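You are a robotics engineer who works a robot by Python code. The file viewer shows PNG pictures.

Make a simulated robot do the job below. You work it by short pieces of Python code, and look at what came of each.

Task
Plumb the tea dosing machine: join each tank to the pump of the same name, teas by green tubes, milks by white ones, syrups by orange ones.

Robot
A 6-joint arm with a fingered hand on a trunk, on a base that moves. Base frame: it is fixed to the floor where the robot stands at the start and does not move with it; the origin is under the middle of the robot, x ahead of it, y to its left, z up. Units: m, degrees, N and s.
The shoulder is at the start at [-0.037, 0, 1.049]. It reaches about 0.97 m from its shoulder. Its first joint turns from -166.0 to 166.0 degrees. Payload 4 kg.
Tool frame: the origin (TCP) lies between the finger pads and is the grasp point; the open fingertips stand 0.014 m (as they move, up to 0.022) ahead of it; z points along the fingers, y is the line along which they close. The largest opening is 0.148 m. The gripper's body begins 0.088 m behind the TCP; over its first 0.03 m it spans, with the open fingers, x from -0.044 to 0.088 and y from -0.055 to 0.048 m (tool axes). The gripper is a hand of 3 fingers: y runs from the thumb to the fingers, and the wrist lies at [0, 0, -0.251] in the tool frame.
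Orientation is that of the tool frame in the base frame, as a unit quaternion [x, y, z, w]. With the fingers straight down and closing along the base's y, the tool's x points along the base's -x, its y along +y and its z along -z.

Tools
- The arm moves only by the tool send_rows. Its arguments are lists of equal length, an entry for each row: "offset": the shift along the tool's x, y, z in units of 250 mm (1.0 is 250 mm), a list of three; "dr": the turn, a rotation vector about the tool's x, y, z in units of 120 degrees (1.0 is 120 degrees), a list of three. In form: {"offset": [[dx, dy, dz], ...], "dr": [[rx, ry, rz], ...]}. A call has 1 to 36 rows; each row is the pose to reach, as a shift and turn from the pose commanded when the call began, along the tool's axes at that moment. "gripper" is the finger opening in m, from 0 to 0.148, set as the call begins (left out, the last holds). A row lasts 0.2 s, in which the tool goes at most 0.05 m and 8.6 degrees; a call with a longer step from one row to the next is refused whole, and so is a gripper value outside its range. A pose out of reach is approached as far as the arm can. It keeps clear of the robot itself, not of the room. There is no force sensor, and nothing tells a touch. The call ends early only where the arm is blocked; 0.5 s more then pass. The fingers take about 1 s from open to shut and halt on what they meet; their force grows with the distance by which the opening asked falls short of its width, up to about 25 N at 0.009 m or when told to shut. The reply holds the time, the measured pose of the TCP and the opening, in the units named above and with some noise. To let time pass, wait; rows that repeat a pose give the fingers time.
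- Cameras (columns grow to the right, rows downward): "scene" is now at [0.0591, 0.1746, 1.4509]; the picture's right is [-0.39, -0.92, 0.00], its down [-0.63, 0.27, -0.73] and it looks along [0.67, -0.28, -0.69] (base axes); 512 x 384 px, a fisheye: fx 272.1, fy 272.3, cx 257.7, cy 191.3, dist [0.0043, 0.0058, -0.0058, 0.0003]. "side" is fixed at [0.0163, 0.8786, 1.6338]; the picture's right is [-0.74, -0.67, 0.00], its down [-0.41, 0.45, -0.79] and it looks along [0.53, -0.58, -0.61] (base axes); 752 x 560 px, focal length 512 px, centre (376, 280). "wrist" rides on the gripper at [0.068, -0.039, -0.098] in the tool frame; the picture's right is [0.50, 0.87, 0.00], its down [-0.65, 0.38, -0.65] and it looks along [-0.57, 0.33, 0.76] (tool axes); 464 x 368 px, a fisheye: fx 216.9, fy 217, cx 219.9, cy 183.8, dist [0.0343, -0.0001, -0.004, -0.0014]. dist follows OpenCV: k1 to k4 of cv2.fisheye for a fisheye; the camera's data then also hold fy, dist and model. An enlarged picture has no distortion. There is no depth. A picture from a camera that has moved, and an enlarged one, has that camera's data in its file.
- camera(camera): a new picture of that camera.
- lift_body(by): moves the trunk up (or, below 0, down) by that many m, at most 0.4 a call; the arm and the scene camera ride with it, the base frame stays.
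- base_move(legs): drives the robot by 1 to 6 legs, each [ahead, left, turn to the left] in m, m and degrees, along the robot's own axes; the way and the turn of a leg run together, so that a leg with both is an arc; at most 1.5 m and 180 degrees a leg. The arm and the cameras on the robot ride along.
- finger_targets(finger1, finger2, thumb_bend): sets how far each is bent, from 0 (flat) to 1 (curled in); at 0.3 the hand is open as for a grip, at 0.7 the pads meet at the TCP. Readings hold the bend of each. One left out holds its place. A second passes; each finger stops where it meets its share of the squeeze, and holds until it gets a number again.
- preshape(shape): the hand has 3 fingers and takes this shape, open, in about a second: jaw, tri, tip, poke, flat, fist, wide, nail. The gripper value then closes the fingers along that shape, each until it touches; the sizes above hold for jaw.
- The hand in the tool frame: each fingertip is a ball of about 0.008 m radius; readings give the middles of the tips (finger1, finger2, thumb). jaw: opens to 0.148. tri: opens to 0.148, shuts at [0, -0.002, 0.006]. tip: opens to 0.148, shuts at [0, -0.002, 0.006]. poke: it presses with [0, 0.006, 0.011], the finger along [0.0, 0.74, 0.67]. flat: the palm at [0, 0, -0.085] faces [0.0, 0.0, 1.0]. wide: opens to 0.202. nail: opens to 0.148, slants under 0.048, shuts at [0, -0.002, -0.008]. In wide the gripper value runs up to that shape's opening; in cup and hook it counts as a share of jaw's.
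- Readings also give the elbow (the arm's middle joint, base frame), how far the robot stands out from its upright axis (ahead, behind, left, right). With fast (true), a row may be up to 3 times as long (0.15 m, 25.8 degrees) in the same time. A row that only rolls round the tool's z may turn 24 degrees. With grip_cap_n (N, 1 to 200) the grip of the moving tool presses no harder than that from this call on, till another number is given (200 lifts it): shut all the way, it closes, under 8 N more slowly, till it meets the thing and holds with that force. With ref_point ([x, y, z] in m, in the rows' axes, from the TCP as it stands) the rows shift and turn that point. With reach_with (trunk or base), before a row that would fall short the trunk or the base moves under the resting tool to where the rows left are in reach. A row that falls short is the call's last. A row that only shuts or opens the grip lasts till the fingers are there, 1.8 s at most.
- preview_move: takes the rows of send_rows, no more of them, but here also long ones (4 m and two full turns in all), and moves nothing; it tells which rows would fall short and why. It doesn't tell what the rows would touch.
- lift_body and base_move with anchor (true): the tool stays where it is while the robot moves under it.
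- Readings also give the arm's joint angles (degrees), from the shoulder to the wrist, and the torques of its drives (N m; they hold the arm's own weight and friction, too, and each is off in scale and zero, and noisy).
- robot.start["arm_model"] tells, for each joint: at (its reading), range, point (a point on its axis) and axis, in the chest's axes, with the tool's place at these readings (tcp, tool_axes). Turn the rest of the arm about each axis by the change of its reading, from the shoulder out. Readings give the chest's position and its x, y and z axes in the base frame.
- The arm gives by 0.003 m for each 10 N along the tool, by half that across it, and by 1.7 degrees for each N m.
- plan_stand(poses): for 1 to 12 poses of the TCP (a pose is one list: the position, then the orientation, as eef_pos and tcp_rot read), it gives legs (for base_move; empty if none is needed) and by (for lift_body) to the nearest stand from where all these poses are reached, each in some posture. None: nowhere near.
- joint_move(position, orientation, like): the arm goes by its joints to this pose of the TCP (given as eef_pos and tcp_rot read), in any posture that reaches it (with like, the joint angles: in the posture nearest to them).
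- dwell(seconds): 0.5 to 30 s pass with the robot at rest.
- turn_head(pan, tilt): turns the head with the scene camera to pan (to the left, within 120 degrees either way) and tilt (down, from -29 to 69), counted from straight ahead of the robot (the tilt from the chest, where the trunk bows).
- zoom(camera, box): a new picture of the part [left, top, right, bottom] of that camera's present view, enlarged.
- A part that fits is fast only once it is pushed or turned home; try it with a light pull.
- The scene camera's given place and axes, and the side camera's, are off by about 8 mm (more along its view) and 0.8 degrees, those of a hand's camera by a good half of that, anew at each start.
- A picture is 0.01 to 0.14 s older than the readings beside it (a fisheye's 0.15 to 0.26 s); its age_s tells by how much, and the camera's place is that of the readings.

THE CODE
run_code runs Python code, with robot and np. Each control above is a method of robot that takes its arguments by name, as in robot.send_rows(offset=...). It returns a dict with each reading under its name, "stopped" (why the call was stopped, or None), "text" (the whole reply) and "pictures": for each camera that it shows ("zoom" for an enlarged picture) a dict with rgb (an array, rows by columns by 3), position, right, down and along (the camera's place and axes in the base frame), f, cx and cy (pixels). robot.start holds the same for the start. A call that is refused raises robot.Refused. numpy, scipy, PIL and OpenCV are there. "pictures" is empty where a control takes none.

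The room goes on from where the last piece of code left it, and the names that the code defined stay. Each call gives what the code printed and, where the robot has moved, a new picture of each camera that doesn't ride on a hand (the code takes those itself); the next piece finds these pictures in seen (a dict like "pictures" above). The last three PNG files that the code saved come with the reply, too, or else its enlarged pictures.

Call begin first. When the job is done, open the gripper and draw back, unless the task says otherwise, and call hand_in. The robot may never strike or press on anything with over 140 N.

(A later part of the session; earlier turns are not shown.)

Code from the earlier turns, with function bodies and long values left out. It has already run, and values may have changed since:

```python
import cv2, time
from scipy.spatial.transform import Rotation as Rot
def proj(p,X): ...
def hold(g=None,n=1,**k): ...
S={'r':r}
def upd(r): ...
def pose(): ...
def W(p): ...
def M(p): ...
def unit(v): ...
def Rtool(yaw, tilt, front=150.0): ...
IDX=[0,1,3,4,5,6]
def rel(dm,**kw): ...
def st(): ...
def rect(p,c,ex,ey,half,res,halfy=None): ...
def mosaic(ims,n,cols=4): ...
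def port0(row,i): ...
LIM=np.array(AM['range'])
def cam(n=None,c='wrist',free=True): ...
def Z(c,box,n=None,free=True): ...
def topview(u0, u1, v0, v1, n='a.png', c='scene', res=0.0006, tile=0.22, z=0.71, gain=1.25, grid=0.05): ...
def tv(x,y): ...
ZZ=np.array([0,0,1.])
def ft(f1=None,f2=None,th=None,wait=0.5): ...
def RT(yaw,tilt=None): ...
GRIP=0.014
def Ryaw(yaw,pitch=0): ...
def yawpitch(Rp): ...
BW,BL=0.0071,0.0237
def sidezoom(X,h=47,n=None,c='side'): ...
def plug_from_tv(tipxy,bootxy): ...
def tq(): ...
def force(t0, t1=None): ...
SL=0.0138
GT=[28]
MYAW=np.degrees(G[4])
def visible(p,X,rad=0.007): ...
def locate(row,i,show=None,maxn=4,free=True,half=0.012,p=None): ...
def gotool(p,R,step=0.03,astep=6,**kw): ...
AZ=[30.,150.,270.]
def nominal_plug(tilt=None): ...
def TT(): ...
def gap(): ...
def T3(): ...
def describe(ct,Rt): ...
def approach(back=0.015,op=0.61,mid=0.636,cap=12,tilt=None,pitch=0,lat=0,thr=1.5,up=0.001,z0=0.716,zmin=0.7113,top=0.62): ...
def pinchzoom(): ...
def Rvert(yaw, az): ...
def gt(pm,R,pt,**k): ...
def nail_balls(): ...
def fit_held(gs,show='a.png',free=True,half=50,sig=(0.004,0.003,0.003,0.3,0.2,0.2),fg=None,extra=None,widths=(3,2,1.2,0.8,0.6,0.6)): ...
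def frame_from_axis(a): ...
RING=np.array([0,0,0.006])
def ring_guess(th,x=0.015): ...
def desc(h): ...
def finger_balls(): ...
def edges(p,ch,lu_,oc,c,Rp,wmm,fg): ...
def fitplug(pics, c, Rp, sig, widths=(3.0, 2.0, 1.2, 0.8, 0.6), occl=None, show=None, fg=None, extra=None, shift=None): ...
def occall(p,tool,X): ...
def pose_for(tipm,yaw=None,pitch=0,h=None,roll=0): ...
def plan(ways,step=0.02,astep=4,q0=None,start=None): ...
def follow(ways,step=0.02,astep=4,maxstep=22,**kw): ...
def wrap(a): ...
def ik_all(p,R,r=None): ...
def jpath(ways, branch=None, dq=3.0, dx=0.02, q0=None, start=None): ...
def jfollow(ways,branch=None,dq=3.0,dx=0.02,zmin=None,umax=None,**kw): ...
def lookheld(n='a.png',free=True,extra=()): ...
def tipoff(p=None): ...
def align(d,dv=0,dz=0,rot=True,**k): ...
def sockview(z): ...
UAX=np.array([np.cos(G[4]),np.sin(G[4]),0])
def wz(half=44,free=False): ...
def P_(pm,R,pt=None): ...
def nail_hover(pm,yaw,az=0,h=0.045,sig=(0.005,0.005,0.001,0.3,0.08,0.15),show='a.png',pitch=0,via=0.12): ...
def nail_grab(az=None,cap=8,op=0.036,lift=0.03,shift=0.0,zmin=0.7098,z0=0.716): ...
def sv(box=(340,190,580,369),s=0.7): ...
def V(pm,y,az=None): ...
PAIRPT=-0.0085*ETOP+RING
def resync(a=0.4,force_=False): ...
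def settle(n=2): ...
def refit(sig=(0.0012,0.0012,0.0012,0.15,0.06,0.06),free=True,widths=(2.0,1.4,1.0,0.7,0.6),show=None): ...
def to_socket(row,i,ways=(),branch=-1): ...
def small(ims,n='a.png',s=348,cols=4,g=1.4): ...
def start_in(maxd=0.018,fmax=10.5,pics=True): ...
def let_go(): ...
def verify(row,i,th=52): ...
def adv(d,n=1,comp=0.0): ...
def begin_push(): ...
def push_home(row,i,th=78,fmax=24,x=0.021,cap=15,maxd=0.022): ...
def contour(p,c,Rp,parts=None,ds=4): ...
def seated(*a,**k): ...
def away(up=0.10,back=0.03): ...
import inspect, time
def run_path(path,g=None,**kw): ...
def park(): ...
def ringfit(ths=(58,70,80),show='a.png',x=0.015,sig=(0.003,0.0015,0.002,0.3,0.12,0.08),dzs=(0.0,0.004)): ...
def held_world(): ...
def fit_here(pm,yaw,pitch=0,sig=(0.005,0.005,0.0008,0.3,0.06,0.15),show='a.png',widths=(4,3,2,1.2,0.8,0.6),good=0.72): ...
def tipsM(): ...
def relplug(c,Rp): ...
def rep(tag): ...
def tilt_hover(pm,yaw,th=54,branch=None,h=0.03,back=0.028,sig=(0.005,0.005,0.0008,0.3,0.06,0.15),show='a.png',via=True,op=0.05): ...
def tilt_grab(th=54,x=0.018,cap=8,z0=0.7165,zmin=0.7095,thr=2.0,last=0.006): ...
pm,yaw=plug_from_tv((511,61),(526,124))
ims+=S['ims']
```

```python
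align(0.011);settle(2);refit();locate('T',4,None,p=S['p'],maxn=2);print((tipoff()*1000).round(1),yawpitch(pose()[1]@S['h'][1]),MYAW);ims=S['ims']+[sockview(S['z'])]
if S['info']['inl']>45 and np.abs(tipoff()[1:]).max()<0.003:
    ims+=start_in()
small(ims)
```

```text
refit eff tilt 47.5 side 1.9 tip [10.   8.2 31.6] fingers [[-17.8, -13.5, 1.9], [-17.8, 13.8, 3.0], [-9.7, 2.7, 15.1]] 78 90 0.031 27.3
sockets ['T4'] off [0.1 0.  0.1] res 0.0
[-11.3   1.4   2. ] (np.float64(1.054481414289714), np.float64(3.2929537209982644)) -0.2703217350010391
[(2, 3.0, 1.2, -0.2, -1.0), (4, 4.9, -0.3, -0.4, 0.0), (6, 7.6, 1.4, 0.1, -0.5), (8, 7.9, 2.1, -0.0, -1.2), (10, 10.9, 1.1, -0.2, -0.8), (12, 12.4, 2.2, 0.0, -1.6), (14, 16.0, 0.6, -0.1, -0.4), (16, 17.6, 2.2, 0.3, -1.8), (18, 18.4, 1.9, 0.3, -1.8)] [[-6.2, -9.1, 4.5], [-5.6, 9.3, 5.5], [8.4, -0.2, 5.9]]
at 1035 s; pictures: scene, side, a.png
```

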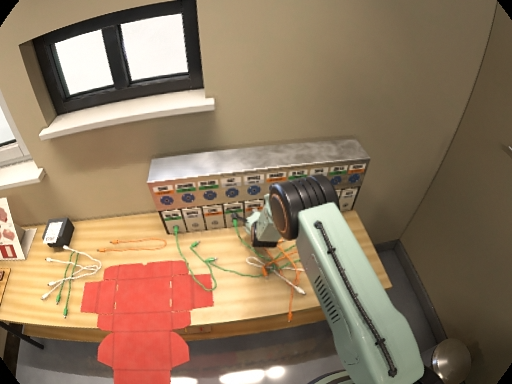

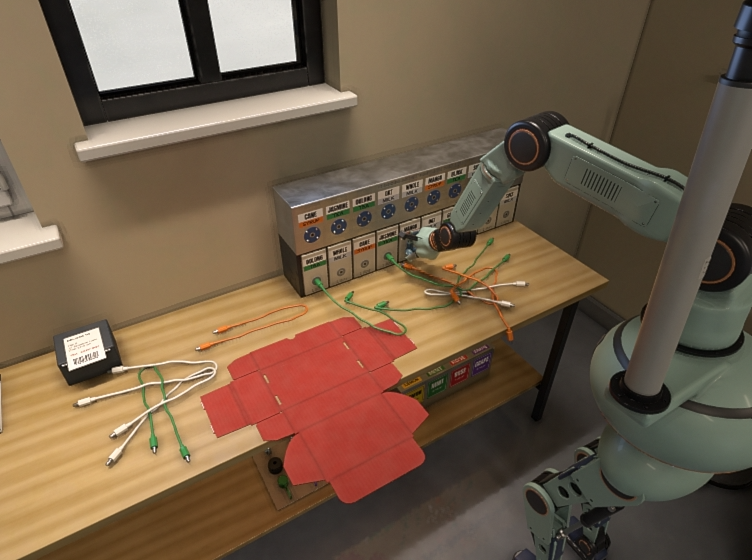

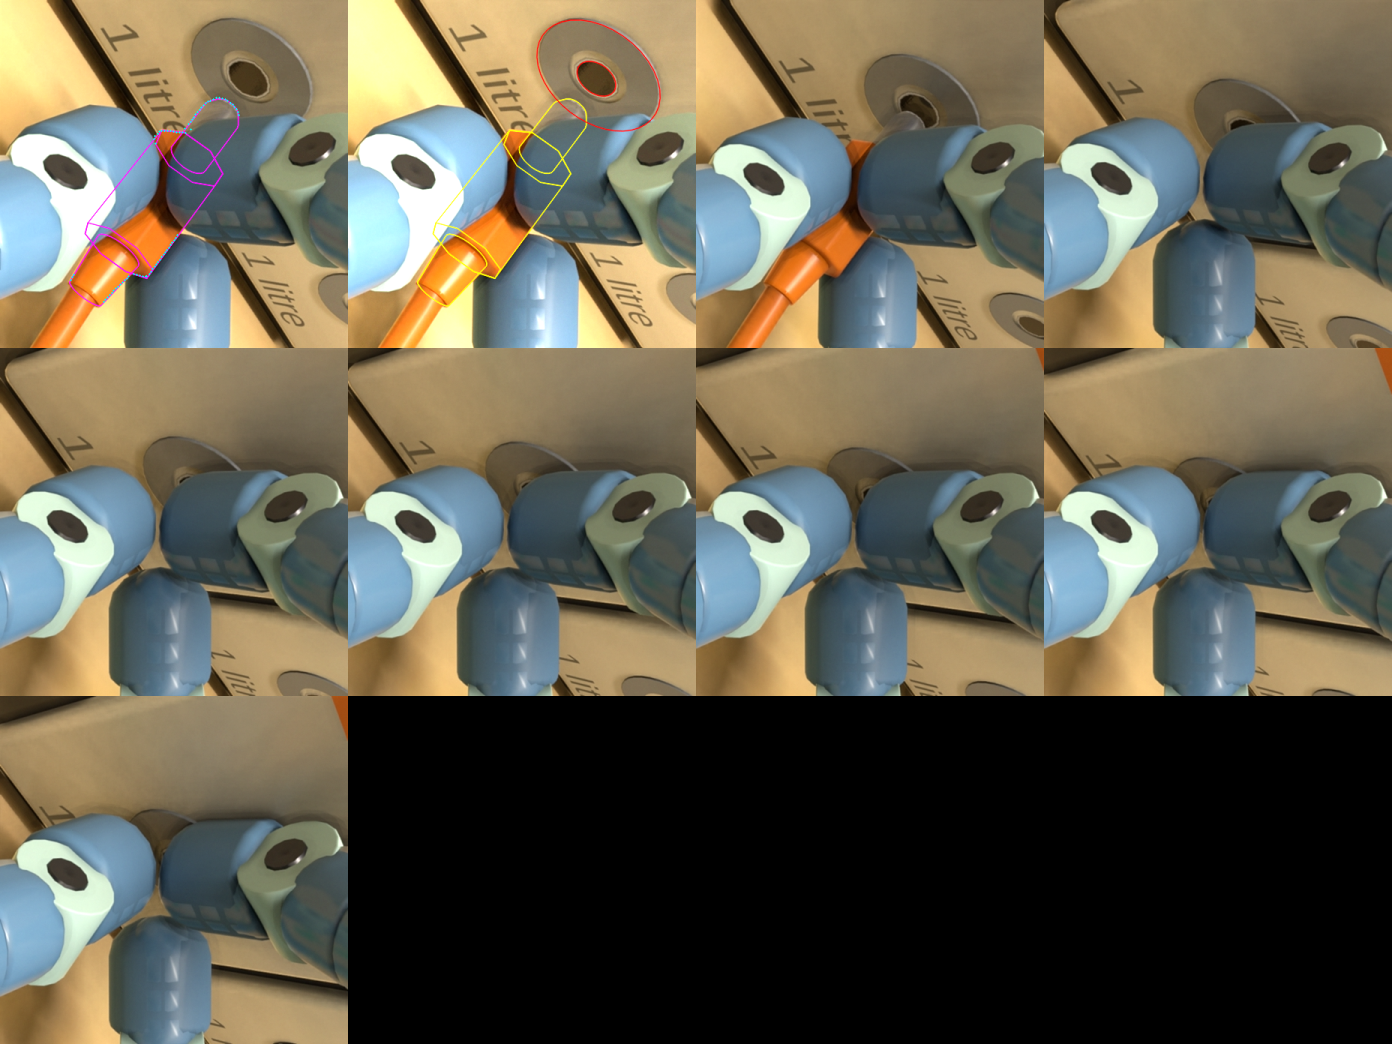

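```python
rel((-0.03,0,0.015),step=0.01);away();upd(hold(0.04));park();topview(0.36,0.83,-0.30,0.45,res=0.0007);print(AZ,BL,SL,GRIP,IDX,LIM)
```

```text
[30.0, 150.0, 270.0] 0.0237 0.0138 0.014 [0, 1, 3, 4, 5, 6] [[-164.  164.]
 [ -84.  118.]
 [   0.    0.]
 [   2.  147.]
 [-164.  164.]
 [-115.  115.]
 [-172.  172.]]
at 1044 s; pictures: scene, side, a.png
```

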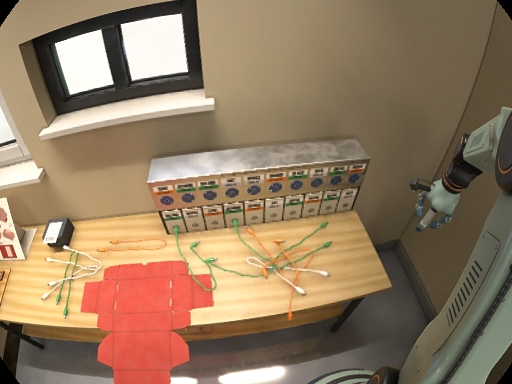

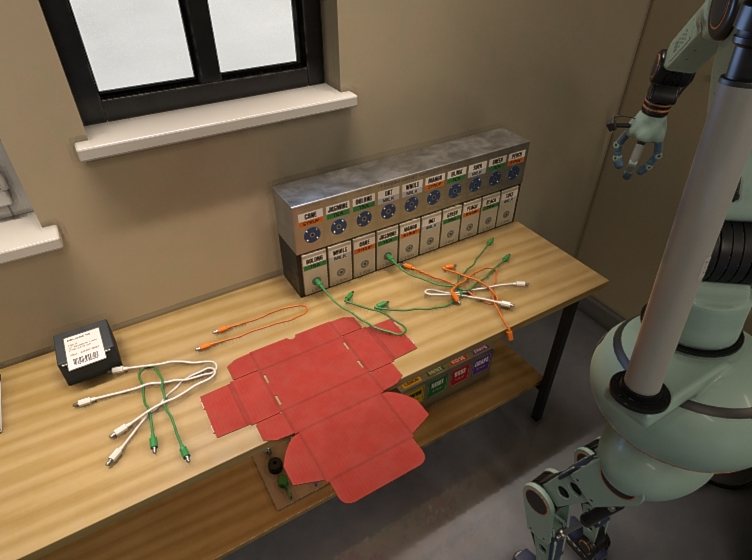

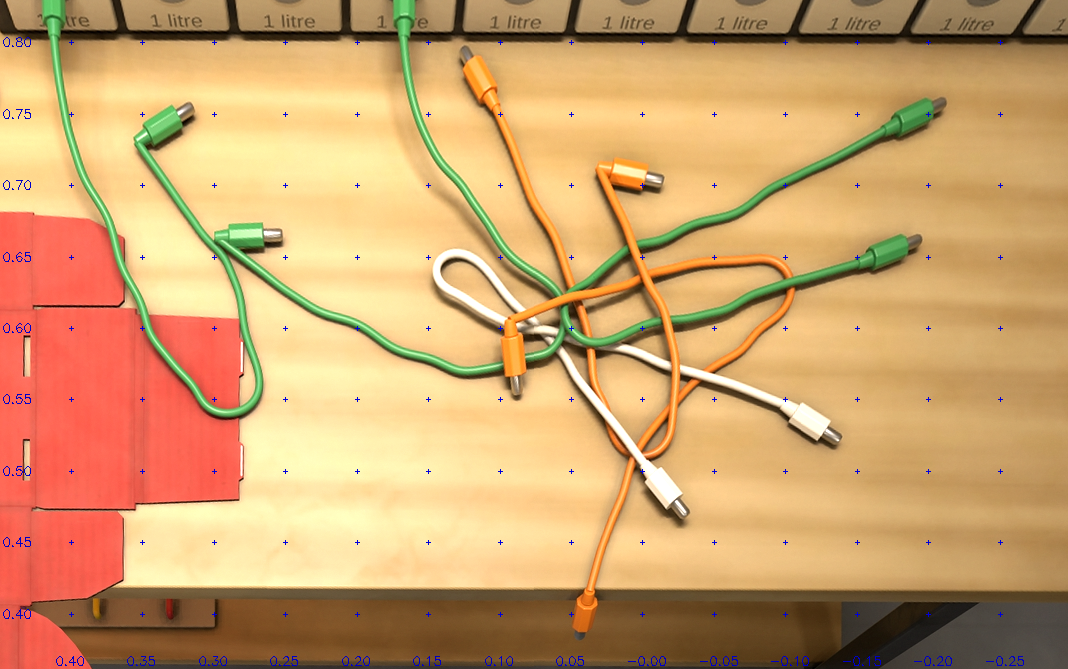

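```python
for pm in [(0.655,-0.175,0.713),(0.77,-0.22,0.7525),(0.77,0.09,0.7525),(0.77,0.4,0.904),(0.77,-0.3,0.904)]:
    for yaw in (-72,0,40):
        p,R=P_(pm,Rtool(yaw,12,180),RING);print(pm,yaw,[np.round(q[IDX]).tolist() for q in ik_all(p,R)])
```

```text
(0.655, -0.175, 0.713) -72 [[12.0, 69.0, 73.0, -20.0, 29.0, -13.0], [12.0, 69.0, 73.0, 160.0, -29.0, 167.0]]
(0.655, -0.175, 0.713) 0 [[17.0, 67.0, 80.0, 16.0, 18.0, -122.0]]
(0.655, -0.175, 0.713) 40 [[20.0, 69.0, 73.0, -155.0, -30.0, 9.0]]
(0.77, -0.22, 0.7525) -72 []
(0.77, -0.22, 0.7525) 0 [[18.0, 82.0, 35.0, 7.0, 48.0, -112.0]]
(0.77, -0.22, 0.7525) 40 []
(0.77, 0.09, 0.7525) -72 []
(0.77, 0.09, 0.7525) 0 [[-8.0, 74.0, 52.0, -4.0, 38.0, -80.0]]
(0.77, 0.09, 0.7525) 40 [[-5.0, 76.0, 48.0, 10.0, 42.0, -132.0]]
(0.77, 0.4, 0.904) -72 []
(0.77, 0.4, 0.904) 0 []
(0.77, 0.4, 0.904) 40 []
(0.77, -0.3, 0.904) -72 []
(0.77, -0.3, 0.904) 0 [[25.0, 76.0, 22.0, 8.0, 67.0, -117.0]]
(0.77, -0.3, 0.904) 40 []
at 1044 s; pictures: none, as the robot has not moved
```

```python
GP=np.array([0.0011,-0.0069,0.006]);SAZ=189
def RS(yaw,t=10,roll=5,az=None):
    return Rot.from_rotvec(np.radians(roll)*Ryaw(yaw)[:,0]).as_matrix()@Rtool(yaw,t,SAZ if az is None else az)
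pm,yaw=plug_from_tv((921,241),(860,265));print(pm,yaw)
ft(0.69,0.69,0.56);print(TT(),S['r']['bend'])
R=RS(yaw);d=M(Ryaw(yaw)[:,0]);l=M(Ryaw(yaw)[:,1])
jfollow([P_(pm+[0,0,0.13],R,GP),P_(pm+[0,0,0.035]+0.012*d+0.005*l,R,GP)],1,dq=3.8,dx=0.03);settle();st()
fit_here(pm,yaw,show=None);mosaic(S['ims']+[cv2.resize(S['p']['rgb'],(464,464))],'a.png')
```

```text
[ 0.6513 -0.1692  0.712 ] -68.52320902045956
[[ 0.0108  0.0054  0.0075]
 [-0.0088  0.0049  0.0057]
 [ 0.     -0.0335  0.0058]] [0.67, 0.68, 0.56]
t 1051.0 M [ 0.6643 -0.1747  0.7515] q [13.6, 63.7, 0.0, 77.7, -10.4, 24.4, -34.4] w 0.025 err [-0.96  0.3  -1.2 ] [0.02 0.   0.03]
plug [ 0.6506 -0.1677  0.7131] [-67.6  -2.5] {'x': [-1.6, -0.1, 1.1, -42.1, 2.1, 1.8], 'inl': 160, 'n': 168, 'mad': 0.093}
at 1051 s; pictures: scene, side, a.png
```

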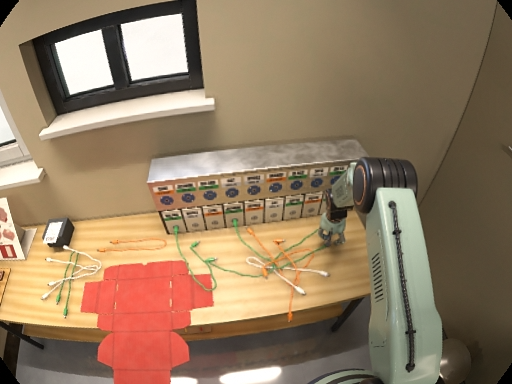

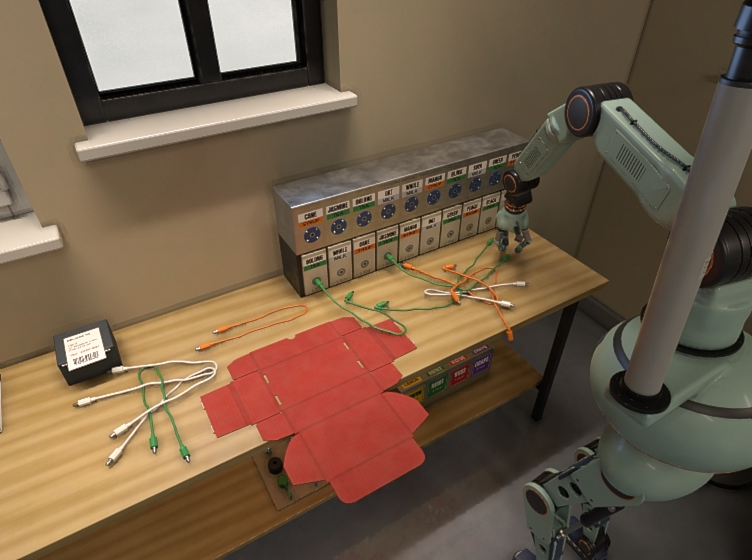

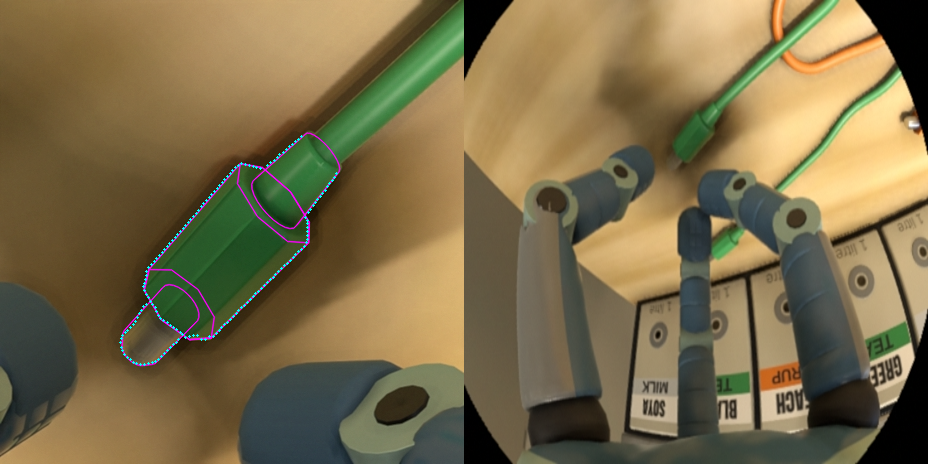

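```python
SAZ=187;GP=np.array([0.0008,-0.0066,0.006])
def relp(c,Rp):
    pp,RR=pose();F=Ryaw(yawpitch(Rp)[0]);return np.round(np.array([(pp+RR@t-c)@F for t in TT()])*1000,1).tolist()
c,Rp=S['tp'];yaw=yawpitch(Rp)[0];R=RS(yaw);l=M(Ryaw(yaw)[:,1]);pm=M(c-0.0205*Rp[:,0])+0.003*l;pm[2]=0.73
upd(hold(n=1,grip_cap_n=12));ft(th=0.60,wait=0);gt(pm,R,GP,step=0.008,astep=4);pm[2]=0.72;gt(pm,R,GP,step=0.004);upd(hold(n=2));t0=tq()
for z in np.arange(0.718,0.7095,-0.0008):
    pm[2]=z;gt(pm,R,GP);upd(hold(n=1));F=force(t0);print(round(z,4),F.round(1),relp(c,Rp))
    if F[2]>1.5: break
def zc(half=44):
    p=cam(free=False);pp,RR=p['tool'];uv=proj(p,pp+RR@(GP+[-0.008,0,0]));S['p']=p;return Z('wrist',[uv[0]-half*1.26,uv[1]-half,uv[0]+half*1.26,uv[1]+half],free=False)
pm[2]+=0.0008;pm-=0.0025*l;gt(pm,R,GP);upd(hold(n=2));ims=[zc()['rgb']];print(relp(c,Rp))
ft(th=0.70);print(force(t0).round(1),relp(c,Rp),S['r']['bend']);ims.append(zc()['rgb'])
rel((0,0,0.008),step=0.003);upd(hold(n=2));print(TT(),S['r']['bend']);ims.append(zc()['rgb'])
ims.append(sidezoom(pose()[0],24)['rgb'][48:512,144:608]);small(ims)
```

```text
0.718 [-0.3  0.   0.3] [[-29.1, 14.7, 5.0], [-13.1, 16.2, 8.8], [-17.3, -15.9, 4.6]]
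0.7172 [ 0.5  0.  -0.2] [[-28.3, 14.6, 4.4], [-12.3, 16.1, 8.2], [-16.5, -16.0, 4.0]]
0.7164 [ 0.2  0.3 -0.5] [[-27.9, 13.5, 3.4], [-11.9, 15.0, 7.2], [-16.1, -17.2, 3.0]]
0.7156 [0.  0.1 0.1] [[-27.9, 13.5, 3.4], [-11.9, 15.0, 7.2], [-16.1, -17.2, 3.0]]
0.7148 [-0.1  0.5  0.5] [[-29.4, 14.6, 3.1], [-13.4, 16.1, 6.9], [-18.8, -14.2, 4.3]]
0.714 [-0.6  0.5  1.4] [[-28.8, 15.4, 2.0], [-12.7, 16.9, 5.7], [-16.7, -14.4, 3.1]]
0.7132 [0.1 0.9 2.8] [[-28.8, 14.8, 0.9], [-11.4, 16.6, 4.2], [-16.8, -15.4, 2.0]]
[[-28.9, 11.4, 2.5], [-12.5, 13.1, 6.0], [-17.0, -21.4, 1.9]]
[-4.7 -0.2 11.2] [[-28.7, 10.4, 7.0], [-11.9, 11.7, 10.5], [-16.2, -14.5, 2.5]] [0.69, 0.69, 0.68]
[[ 0.0115  0.0053  0.0059]
 [-0.0076  0.0064  0.0051]
 [-0.0001 -0.0171  0.0101]] [0.68, 0.7, 0.69]
at 1066 s; pictures: scene, side, a.png
```

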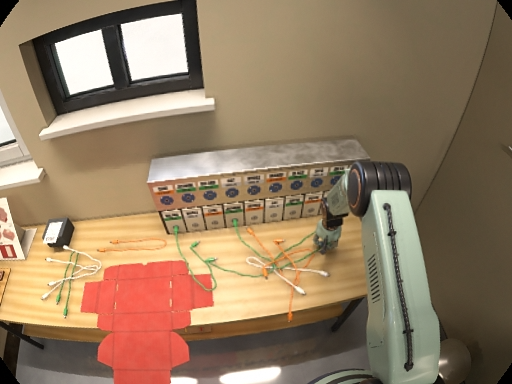

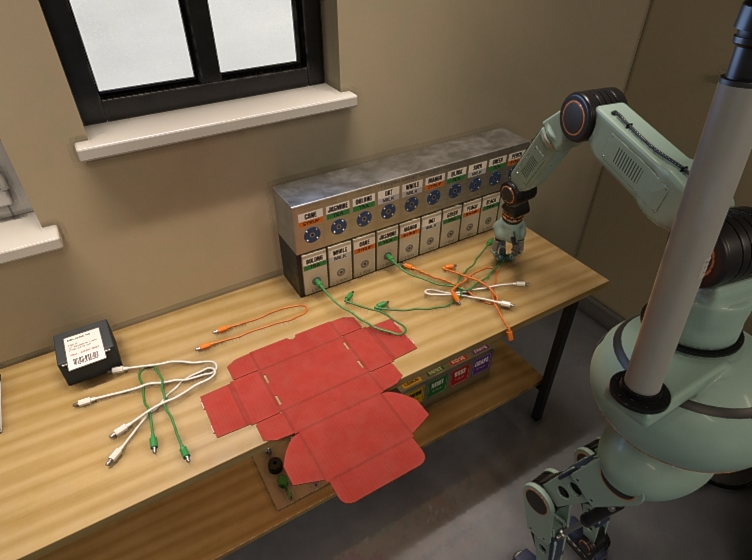

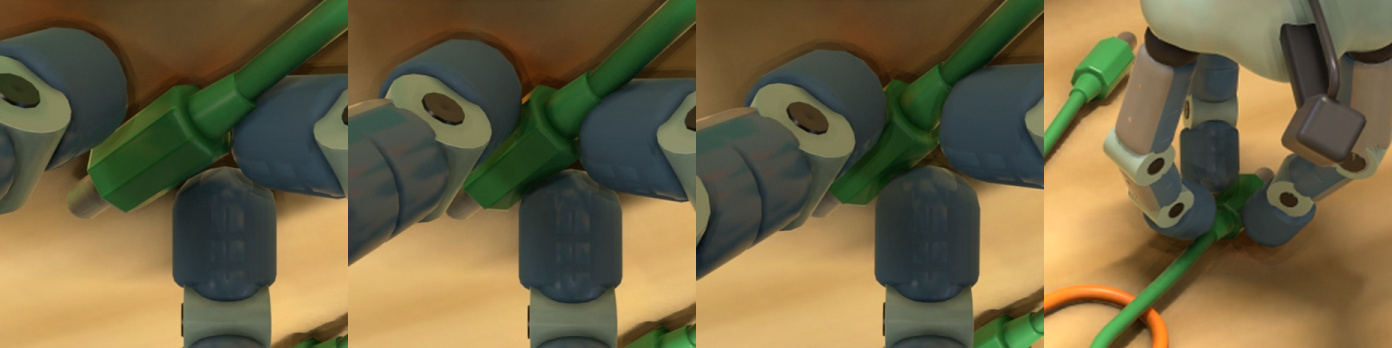

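```python
rel((0,0,0.02),step=0.005);upd(hold(n=2));print(TT(),S['r']['bend'])
def sguess(az,t,x=0.0205,off=(0,0,0)):
    a=np.array([np.cos(np.radians(az))*np.cos(np.radians(t)),np.sin(np.radians(az))*np.cos(np.radians(t)),np.sin(np.radians(t))]);l=unit(np.cross(-ZZ,a));return GP+np.array(off)+x*a,np.c_[a,l,np.cross(a,l)]
def sdesc(h):
    ct,Rt=h;a=Rt[:,0];l=unit(np.cross(-ZZ,a));F=np.c_[a,l,np.cross(a,l)]
    return 'az %.1f lean %.1f tip %s fingers %s'%(np.degrees(np.arctan2(a[1],a[0]))%360,np.degrees(np.arcsin(a[2])),((ct+SL*a)*1000).round(1),np.round((TT()-ct)@F*1000,1).tolist())
h=fit_held([sguess(az,t,off=(0,0,dz)) for az in(172,185) for t in(10,25) for dz in (0.002,0.006)],'a.png',half=44,sig=(0.003,0.002,0.002,0.3,0.2,0.15));print(sdesc(h),S['info'])
mosaic(S['ims']+[sidezoom(pose()[0],24)['rgb'][48:512,144:608]],'a.png')
```

```text
[[ 0.0115  0.0053  0.0059]
 [-0.0068  0.0054  0.0051]
 [-0.0001 -0.0171  0.0101]] [0.68, 0.7, 0.69]
az 188.2 lean 13.3 tip [-31.4  -9.6  23.7] fingers [[-33.7, 8.7, 7.1], [-16.3, 11.4, 12.0], [-18.5, -11.8, 6.4]] {'x': [0.6, 1.3, -2.6, 16.8, -12.0, -1.4], 'inl': 59, 'n': 61, 'mad': 0.081}
at 1068 s; pictures: scene, side, a.png
```

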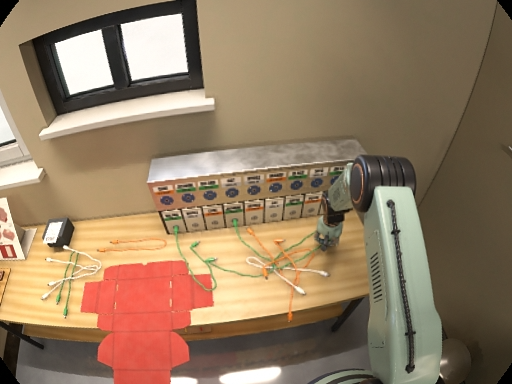

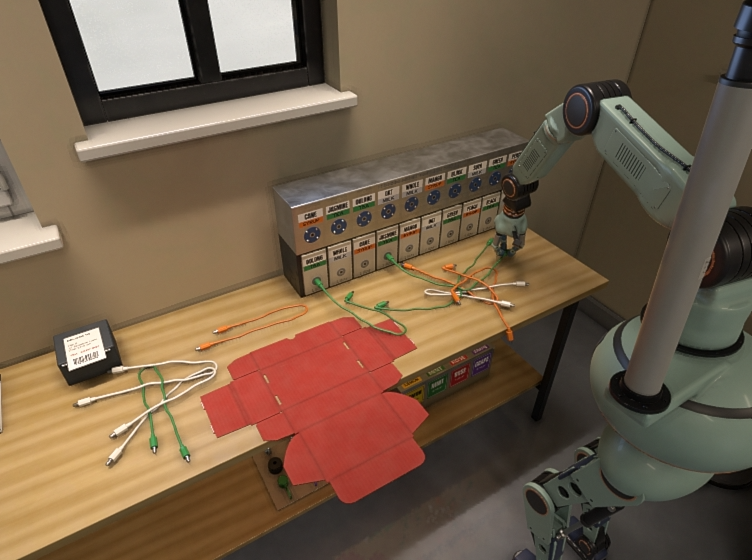

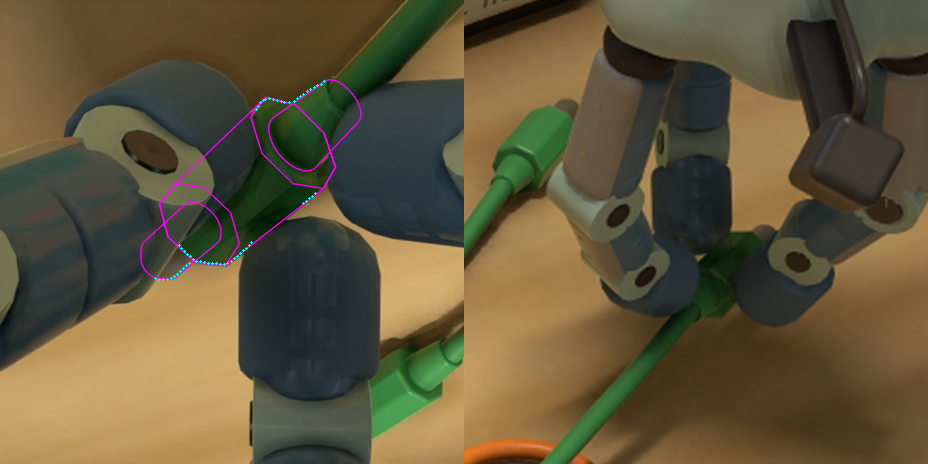

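```python
S['h']=h
def spose(tipm,yaw=None,pitch=0,h=None,roll=0):
    ct,Rt=h or S['h'];a=Rt[:,0];l=unit(np.cross(-ZZ,a));F=np.c_[a,l,np.cross(a,l)]
    R=Ryaw(MYAW if yaw is None else yaw,pitch)@Rot.from_euler('x',roll,degrees=True).as_matrix()@F.T
    return W(tipm)-R@(ct+SL*a),R
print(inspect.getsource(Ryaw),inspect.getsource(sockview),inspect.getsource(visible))
X=port0('T',8)
ways=[spose((0.70,-0.2,0.752),-35,3),spose(X-UAX*0.05,0,5),spose(X-UAX*0.025,None,5)]
print([ik_all(*w)[0].round() for w in ways])
jfollow(ways,1,dq=2.5,dx=0.012);settle(3);st();print(TT())
h=fit_held([S['h']],None,half=44,sig=(0.002,0.002,0.002,0.3,0.15,0.15));print(sdesc(h),S['info'])
mosaic(S['ims']+[cv2.resize(S['p']['rgb'],(464,464)),sidezoom(pose()[0]+[0,0,0.03],40)['rgb'][48:512,144:608]],'a.png')
```

```text
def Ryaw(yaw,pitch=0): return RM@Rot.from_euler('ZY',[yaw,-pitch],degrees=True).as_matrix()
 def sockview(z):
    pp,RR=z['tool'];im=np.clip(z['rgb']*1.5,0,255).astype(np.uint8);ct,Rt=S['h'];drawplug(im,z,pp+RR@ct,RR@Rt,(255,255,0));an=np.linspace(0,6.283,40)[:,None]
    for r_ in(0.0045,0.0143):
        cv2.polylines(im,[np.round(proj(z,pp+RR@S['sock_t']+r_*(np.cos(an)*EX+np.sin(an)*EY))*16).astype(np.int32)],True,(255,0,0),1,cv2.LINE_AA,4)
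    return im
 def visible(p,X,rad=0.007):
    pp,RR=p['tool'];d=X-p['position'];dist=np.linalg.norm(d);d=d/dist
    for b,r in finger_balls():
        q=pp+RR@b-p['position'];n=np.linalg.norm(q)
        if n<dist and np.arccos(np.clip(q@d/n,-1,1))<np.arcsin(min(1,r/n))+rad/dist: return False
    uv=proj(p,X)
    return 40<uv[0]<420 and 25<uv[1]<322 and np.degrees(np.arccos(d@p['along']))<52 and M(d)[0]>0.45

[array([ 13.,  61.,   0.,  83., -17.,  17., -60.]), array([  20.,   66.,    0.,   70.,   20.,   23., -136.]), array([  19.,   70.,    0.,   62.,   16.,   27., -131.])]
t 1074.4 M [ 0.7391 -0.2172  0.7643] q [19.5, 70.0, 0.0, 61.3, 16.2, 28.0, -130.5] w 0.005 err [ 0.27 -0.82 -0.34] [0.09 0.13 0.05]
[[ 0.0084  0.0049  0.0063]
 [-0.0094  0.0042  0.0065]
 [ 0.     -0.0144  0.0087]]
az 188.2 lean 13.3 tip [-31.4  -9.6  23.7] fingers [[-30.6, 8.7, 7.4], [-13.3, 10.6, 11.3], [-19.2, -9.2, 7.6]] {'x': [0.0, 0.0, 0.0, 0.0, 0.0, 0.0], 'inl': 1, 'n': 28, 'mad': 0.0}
at 1074 s; pictures: scene, side, a.png
```

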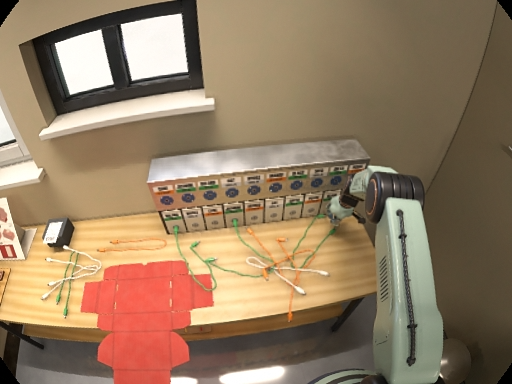

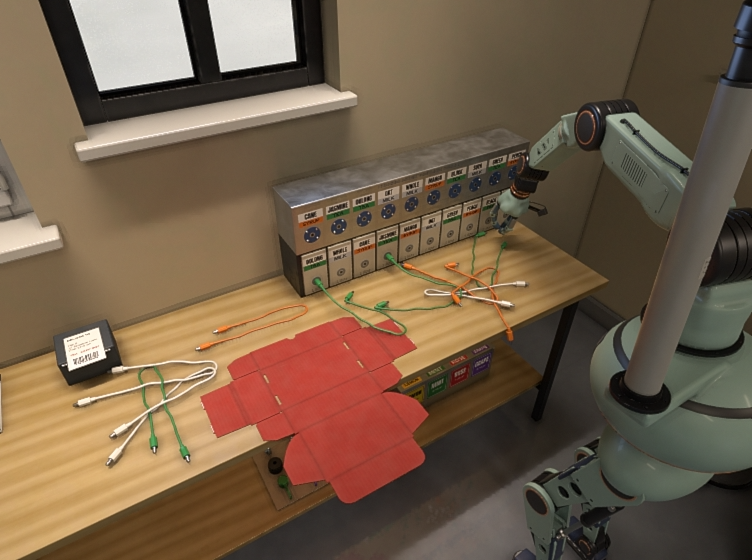

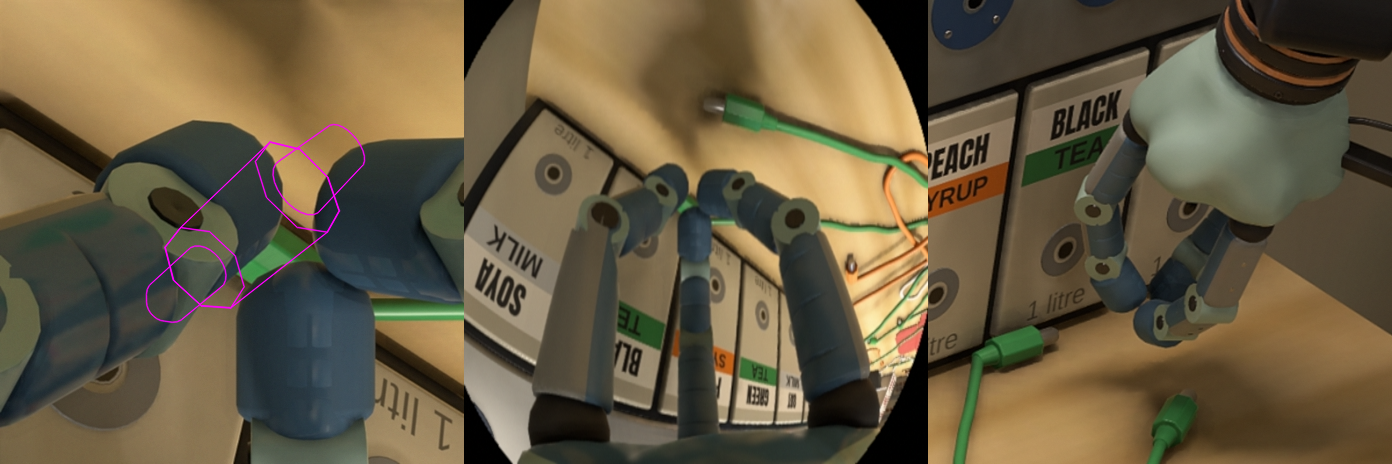

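```python
rel((-0.04,0,0.03),step=0.015);away();upd(robot.preshape(shape='jaw'));upd(hold(0.04))
def park2(): jfollow([P_((0.45,-0.33,1.05),RT(0,5))],1,dq=3.8,dx=0.035);settle()
park2();topview(0.36,0.83,-0.35,0.25,res=0.0006);
```

```text
at 1088 s; pictures: scene, side, a.png
```

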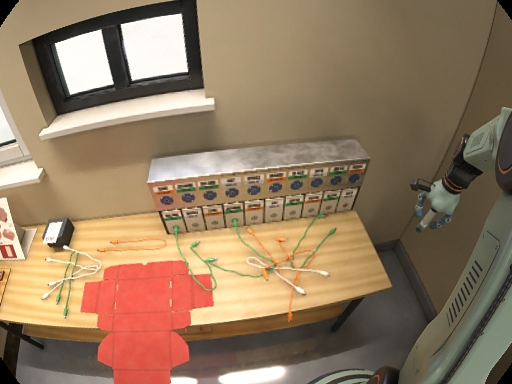

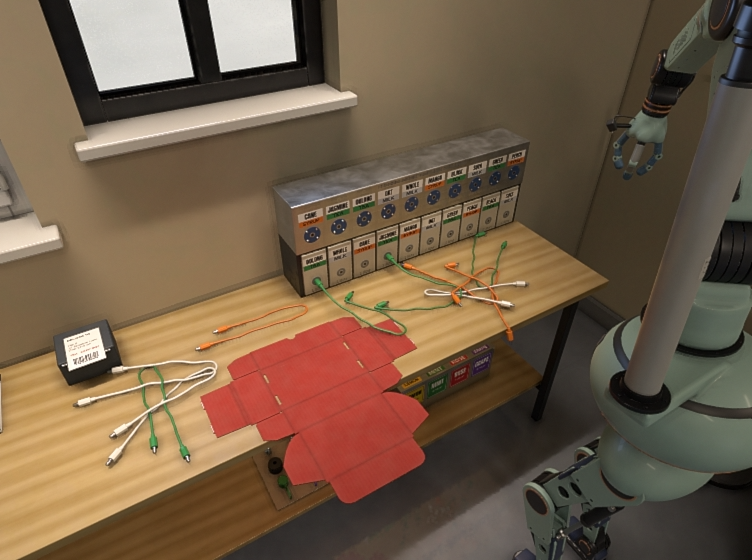

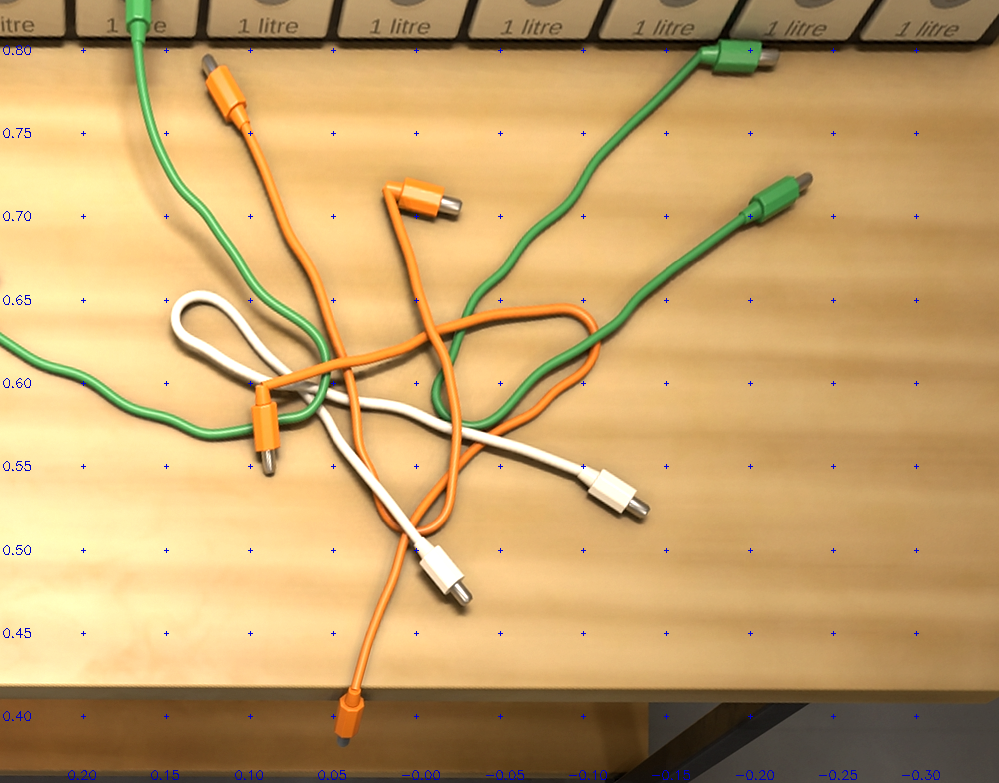

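```python
def tilt_grab(th=54,x=0.018,cap=8,z0=0.7165,zmin=0.7095,thr=2.0,last=0.006,steps=(0.018,0.0135)):
    c,Rp=S['tp'];yaw=yawpitch(Rp)[0];R=RT(yaw,th);pm=M(c-x*Rp[:,0]);GT[0]=th;dz=max(0,pm[2]-0.7135);pm[2]=0.728+dz
    upd(hold(0.029,n=1,grip_cap_n=cap));gt(pm,R,PAIRPT,step=0.008,astep=4);pm[2]=z0+0.002+dz;gt(pm,R,PAIRPT,step=0.004);upd(hold(0.022,n=3));t0=S['t0']=tq();log=[]
    for z in np.arange(z0+dz,zmin-1e-5,-0.0008):
        pm[2]=z;gt(pm,R,PAIRPT);upd(hold(n=1));F=force(t0);log.append((round(float(z),4),round(float(F[2]),1)))
        if F[2]>thr: break
    for w in steps:
        upd(hold(w,n=2));upd(hold(n=1))
        for k in range(4):
            F=force(t0)
            if F[2]>thr or pm[2]<zmin-0.001: break
            pm[2]-=0.0006;gt(pm,R,PAIRPT);upd(hold(n=1))
        log.append((w,round(float(pm[2]),4),round(float(F[2]),1)))
    upd(hold(last,n=2));upd(hold(n=1));print(log[-4:],'shut',force(t0).round(1),S['r']['width'],relplug(c,Rp),gap())
pm,yaw=plug_from_tv((811,177),(745,218));print(pm,yaw)
S['h']=(PAIRPT+0.018*nominal_plug(54)[1][:,0],nominal_plug(54)[1])
tilt_hover(pm,yaw,branch=None,show=None);ims=S['ims'];st()
if S['info']['inl']>70:
    tilt_grab(cap=12,steps=(0.018,0.0145),last=0.011);ims.append(wz()['rgb']);print(S['r']['bend'],T3())
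    for k in range(2):
        rel((0,0,0.004),step=0.002);upd(hold(n=3));print(S['r']['bend'],T3(),gap(),S['r']['width']);ims.append(wz()['rgb'])
small(ims)
```

```text
[ 0.7091 -0.213   0.712 ] -58.150948680944666
plug [ 0.7087 -0.211   0.7124] [-59.7  -1.4] {'x': [-1.9, 0.7, 0.4, 5.4, 1.3, -1.6], 'inl': 98, 'n': 134, 'mad': 0.095}
t 1094.0 M [ 0.7025 -0.201   0.7516] q [3.0, 72.5, 0.0, 81.0, 72.2, -43.9, 34.7] w 0.0506 err [-0.04  0.83 -0.48] [ 0.08 -0.13 -0.09]
[(0.7149, 0.8), (0.7141, 2.5), (0.018, 0.7123, 2.6), (0.0145, 0.7123, 2.1)] shut [ 0.1 -0.5  1.5] 0.016 [[-16.8, -11.1, 3.4], [-17.0, 14.4, 3.0], [-12.9, 1.1, 15.6]] 25.5
[0.72, 0.67, 0.66] [[-5.9, -12.5, 5.0], [-6.4, 12.9, 5.1], [6.2, -0.3, 1.0]]
[0.71, 0.67, 0.65] [[-6.9, -13.8, 4.4], [-7.8, 13.1, 4.6], [8.2, -0.7, 3.1]] 26.9 0.0156
[0.71, 0.67, 0.65] [[-6.9, -13.8, 4.4], [-7.8, 13.1, 4.6], [8.2, -0.7, 3.1]] 26.9 0.0157
at 1111 s; pictures: scene, side, a.png
```

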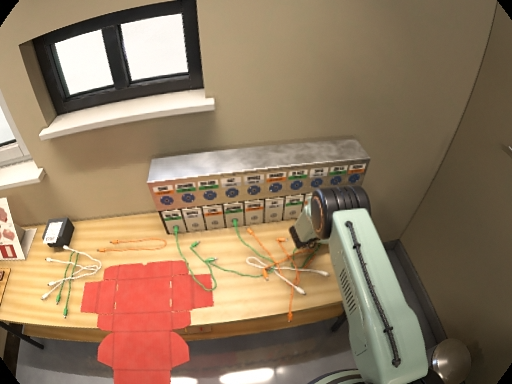

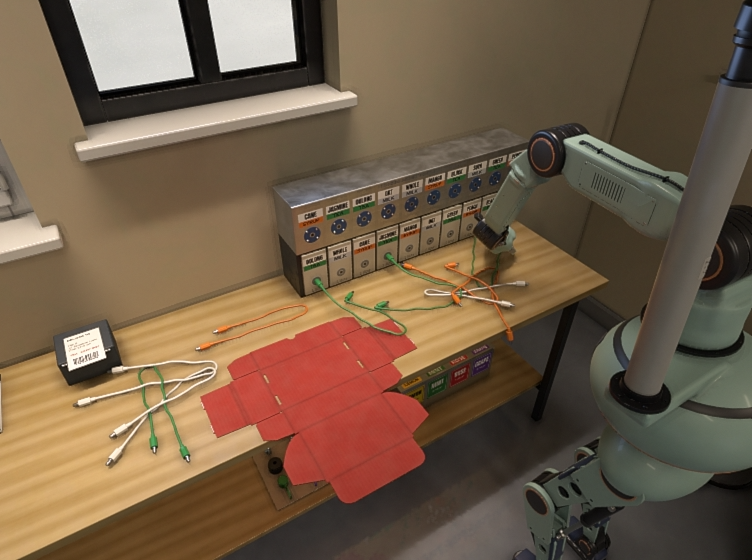

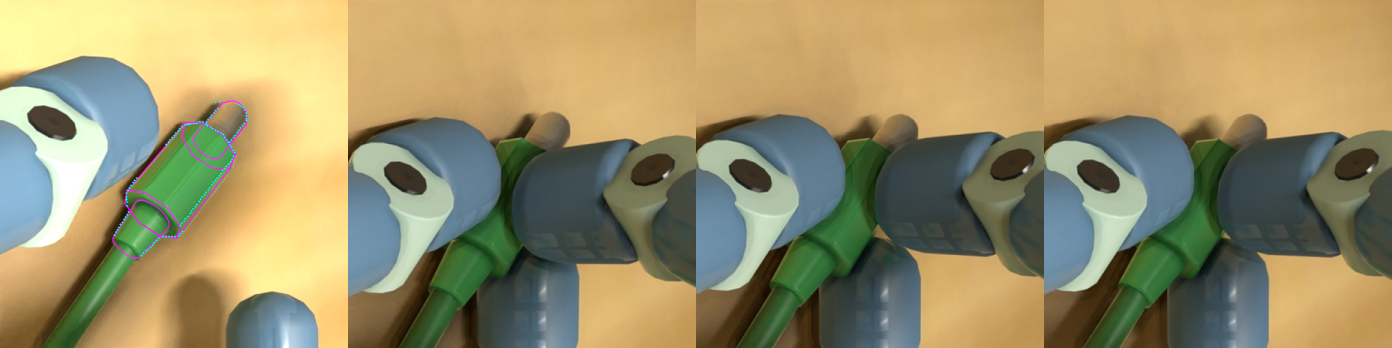

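```python
h=ringfit(ths=(52,62),dzs=(0.0015,0.004),show=None);ims=S['ims']
def pose_x(pm,yaw,x=0.018,pitch=0):
    return pose_for(np.array(pm)+M(Ryaw(yaw,pitch)[:,0])*(x+SL),yaw,pitch)
def wrect(cm,half=0.06,z=0.7075,n=464,p=None,g=1.3):
    cm=np.array([cm[0],cm[1],z]);p=p or cam(free=False);im,_=rect(p,W(cm),W((0,-1,0)),W((-1,0,0)),half,2*half/n);S['tv']=(cm[0]+half,cm[1]+half,2*half/n,z);return np.clip(im*g,0,255).astype(np.uint8)
if S['info']['inl']>40:
    jfollow([pose_x((0.705,-0.18,0.73),-52),pose_x((0.70,-0.115,0.73),-45)],-1,dq=2,dx=0.01);settle(2);print(gap(),T3());refit(sig=(0.002,0.002,0.002,0.2,0.1,0.1),widths=(3,2,1.2,0.8,0.6))
    ims+=S['ims']+[wrect((0.71,-0.11),0.07)]
mosaic(ims,'a.png')
```

```text
eff tilt 55.3 side -0.6 tip [ 7.7  5.1 33.2] fingers [[-19.0, -13.5, 3.1], [-19.6, 13.3, 2.3], [-11.6, -0.3, 16.3]] {'x': [1.1, 0.1, -1.5, 1.3, 3.3, -0.6], 'inl': 82, 'n': 99, 'mad': 0.047} 0.0157
26.9 [[-6.9, -13.8, 4.4], [-7.8, 13.1, 4.6], [8.2, -0.7, 3.1]]
refit eff tilt 54.3 side 0.2 tip [ 8.5  5.  33. ] fingers [[-19.3, -13.6, 3.1], [-19.5, 13.3, 2.3], [-11.5, -0.5, 16.2]] 90 101 0.03 26.9
at 1115 s; pictures: scene, side, a.png
```

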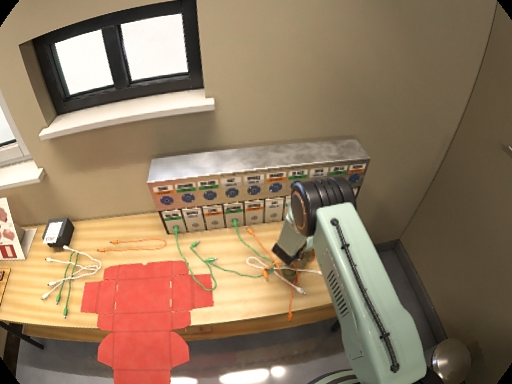

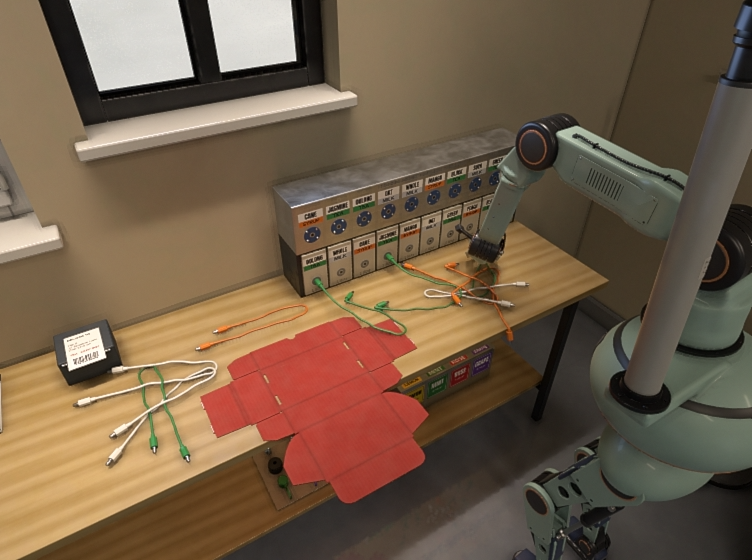

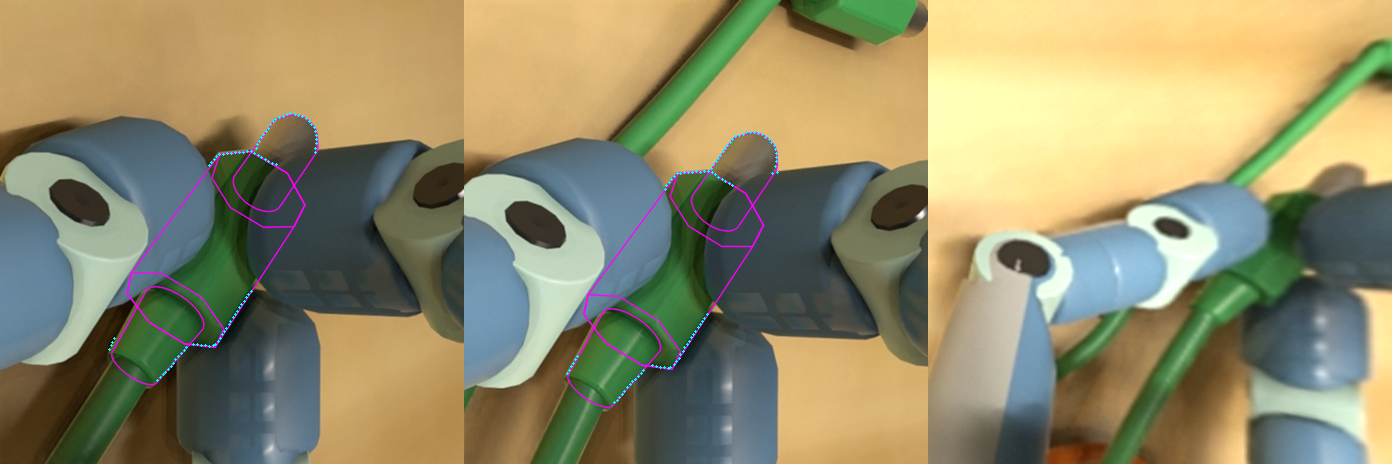

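```python
a=tv(312,183);b=tv(184,320);pa=a+(b-a)*0.15;yw=np.degrees(np.arctan2(*(a-b)[[1,0]]));print(pa,yw)
pm=pa.copy();pm[2]=0.722
gotool(*pose_x(pm,yw),step=0.006,astep=3);settle(2);t0=tq();ims=[wz()['rgb']]
for k in range(14):
    rel((0,0,-0.001));upd(hold(n=1));F=force(t0);print(k,F.round(1),T3(),gap(),tipsM()[:2,2])
    if k in(4,7,10): ims.append(wz()['rgb'])
    if F[2]>11: break
ims.append(wz()['rgb']);small(ims)
```

```text
[ 0.7186 -0.1283  0.7075] -43.054853238585714
0 [ 0.3 -0.1 -0.2] [[-6.9, -13.8, 4.4], [-7.8, 13.1, 4.6], [8.2, -0.7, 3.1]] 26.9 [723.8 723. ]
1 [ 0.  -0.2 -0. ] [[-6.9, -13.8, 4.4], [-7.8, 13.1, 4.6], [8.2, -0.7, 3.1]] 26.9 [723.7 722.9]
2 [ 0.1 -0.1  0.1] [[-6.9, -13.8, 4.4], [-7.8, 13.1, 4.6], [8.2, -0.7, 3.1]] 26.9 [722.2 721.4]
3 [-0.  -0.1  0.1] [[-6.9, -13.8, 4.4], [-7.8, 13.1, 4.6], [8.2, -0.7, 3.1]] 26.9 [721.2 720.4]
4 [-0.3 -0.1  0.2] [[-6.9, -13.8, 4.4], [-7.8, 13.1, 4.6], [8.2, -0.7, 3.1]] 26.9 [719.3 718.5]
5 [-0.2  0.1  0.1] [[-5.1, -13.9, 5.1], [-7.8, 13.1, 4.6], [8.2, -0.7, 3.1]] 27.1 [720.7 718.8]
6 [-0.4  0.3  0.4] [[-5.1, -13.9, 5.1], [-7.8, 13.1, 4.6], [8.2, -0.7, 3.1]] 27.1 [719.4 717.5]
7 [-0.3  0.2  0. ] [[-5.1, -13.9, 5.1], [-7.8, 13.1, 4.6], [8.2, -0.7, 3.1]] 27.1 [719.4 717.5]
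8 [-0.2  0.5  0.6] [[-3.4, -12.8, 5.2], [-7.8, 13.1, 4.6], [8.2, -0.7, 3.1]] 26.3 [719.  715.8]
9 [0.1 0.2 0.4] [[-3.4, -12.8, 5.2], [-8.4, 12.5, 6.2], [7.3, -0.7, 2.5]] 25.8 [718.6 714. ]
10 [ 0.4 -0.1  2.7] [[-3.5, -14.0, 5.6], [-8.4, 12.5, 6.2], [9.7, -0.5, 3.6]] 27.0 [717.9 713.6]
11 [0.8 0.5 4.6] [[-3.1, -13.4, 6.0], [-7.4, 12.2, 6.4], [10.2, 0.2, 5.0]] 26.0 [716.8 713.1]
12 [ 1.  -0.1  6.9] [[-1.7, -14.3, 5.6], [-7.4, 12.2, 6.4], [11.2, -0.2, 4.8]] 27.1 [717.8 712.8]
13 [0.4 1.9 7.9] [[-1.7, -14.3, 5.6], [-6.3, 11.1, 6.1], [11.2, -0.2, 4.8]] 25.8 [717.9 713.9]
at 1130 s; pictures: scene, side, a.png
```

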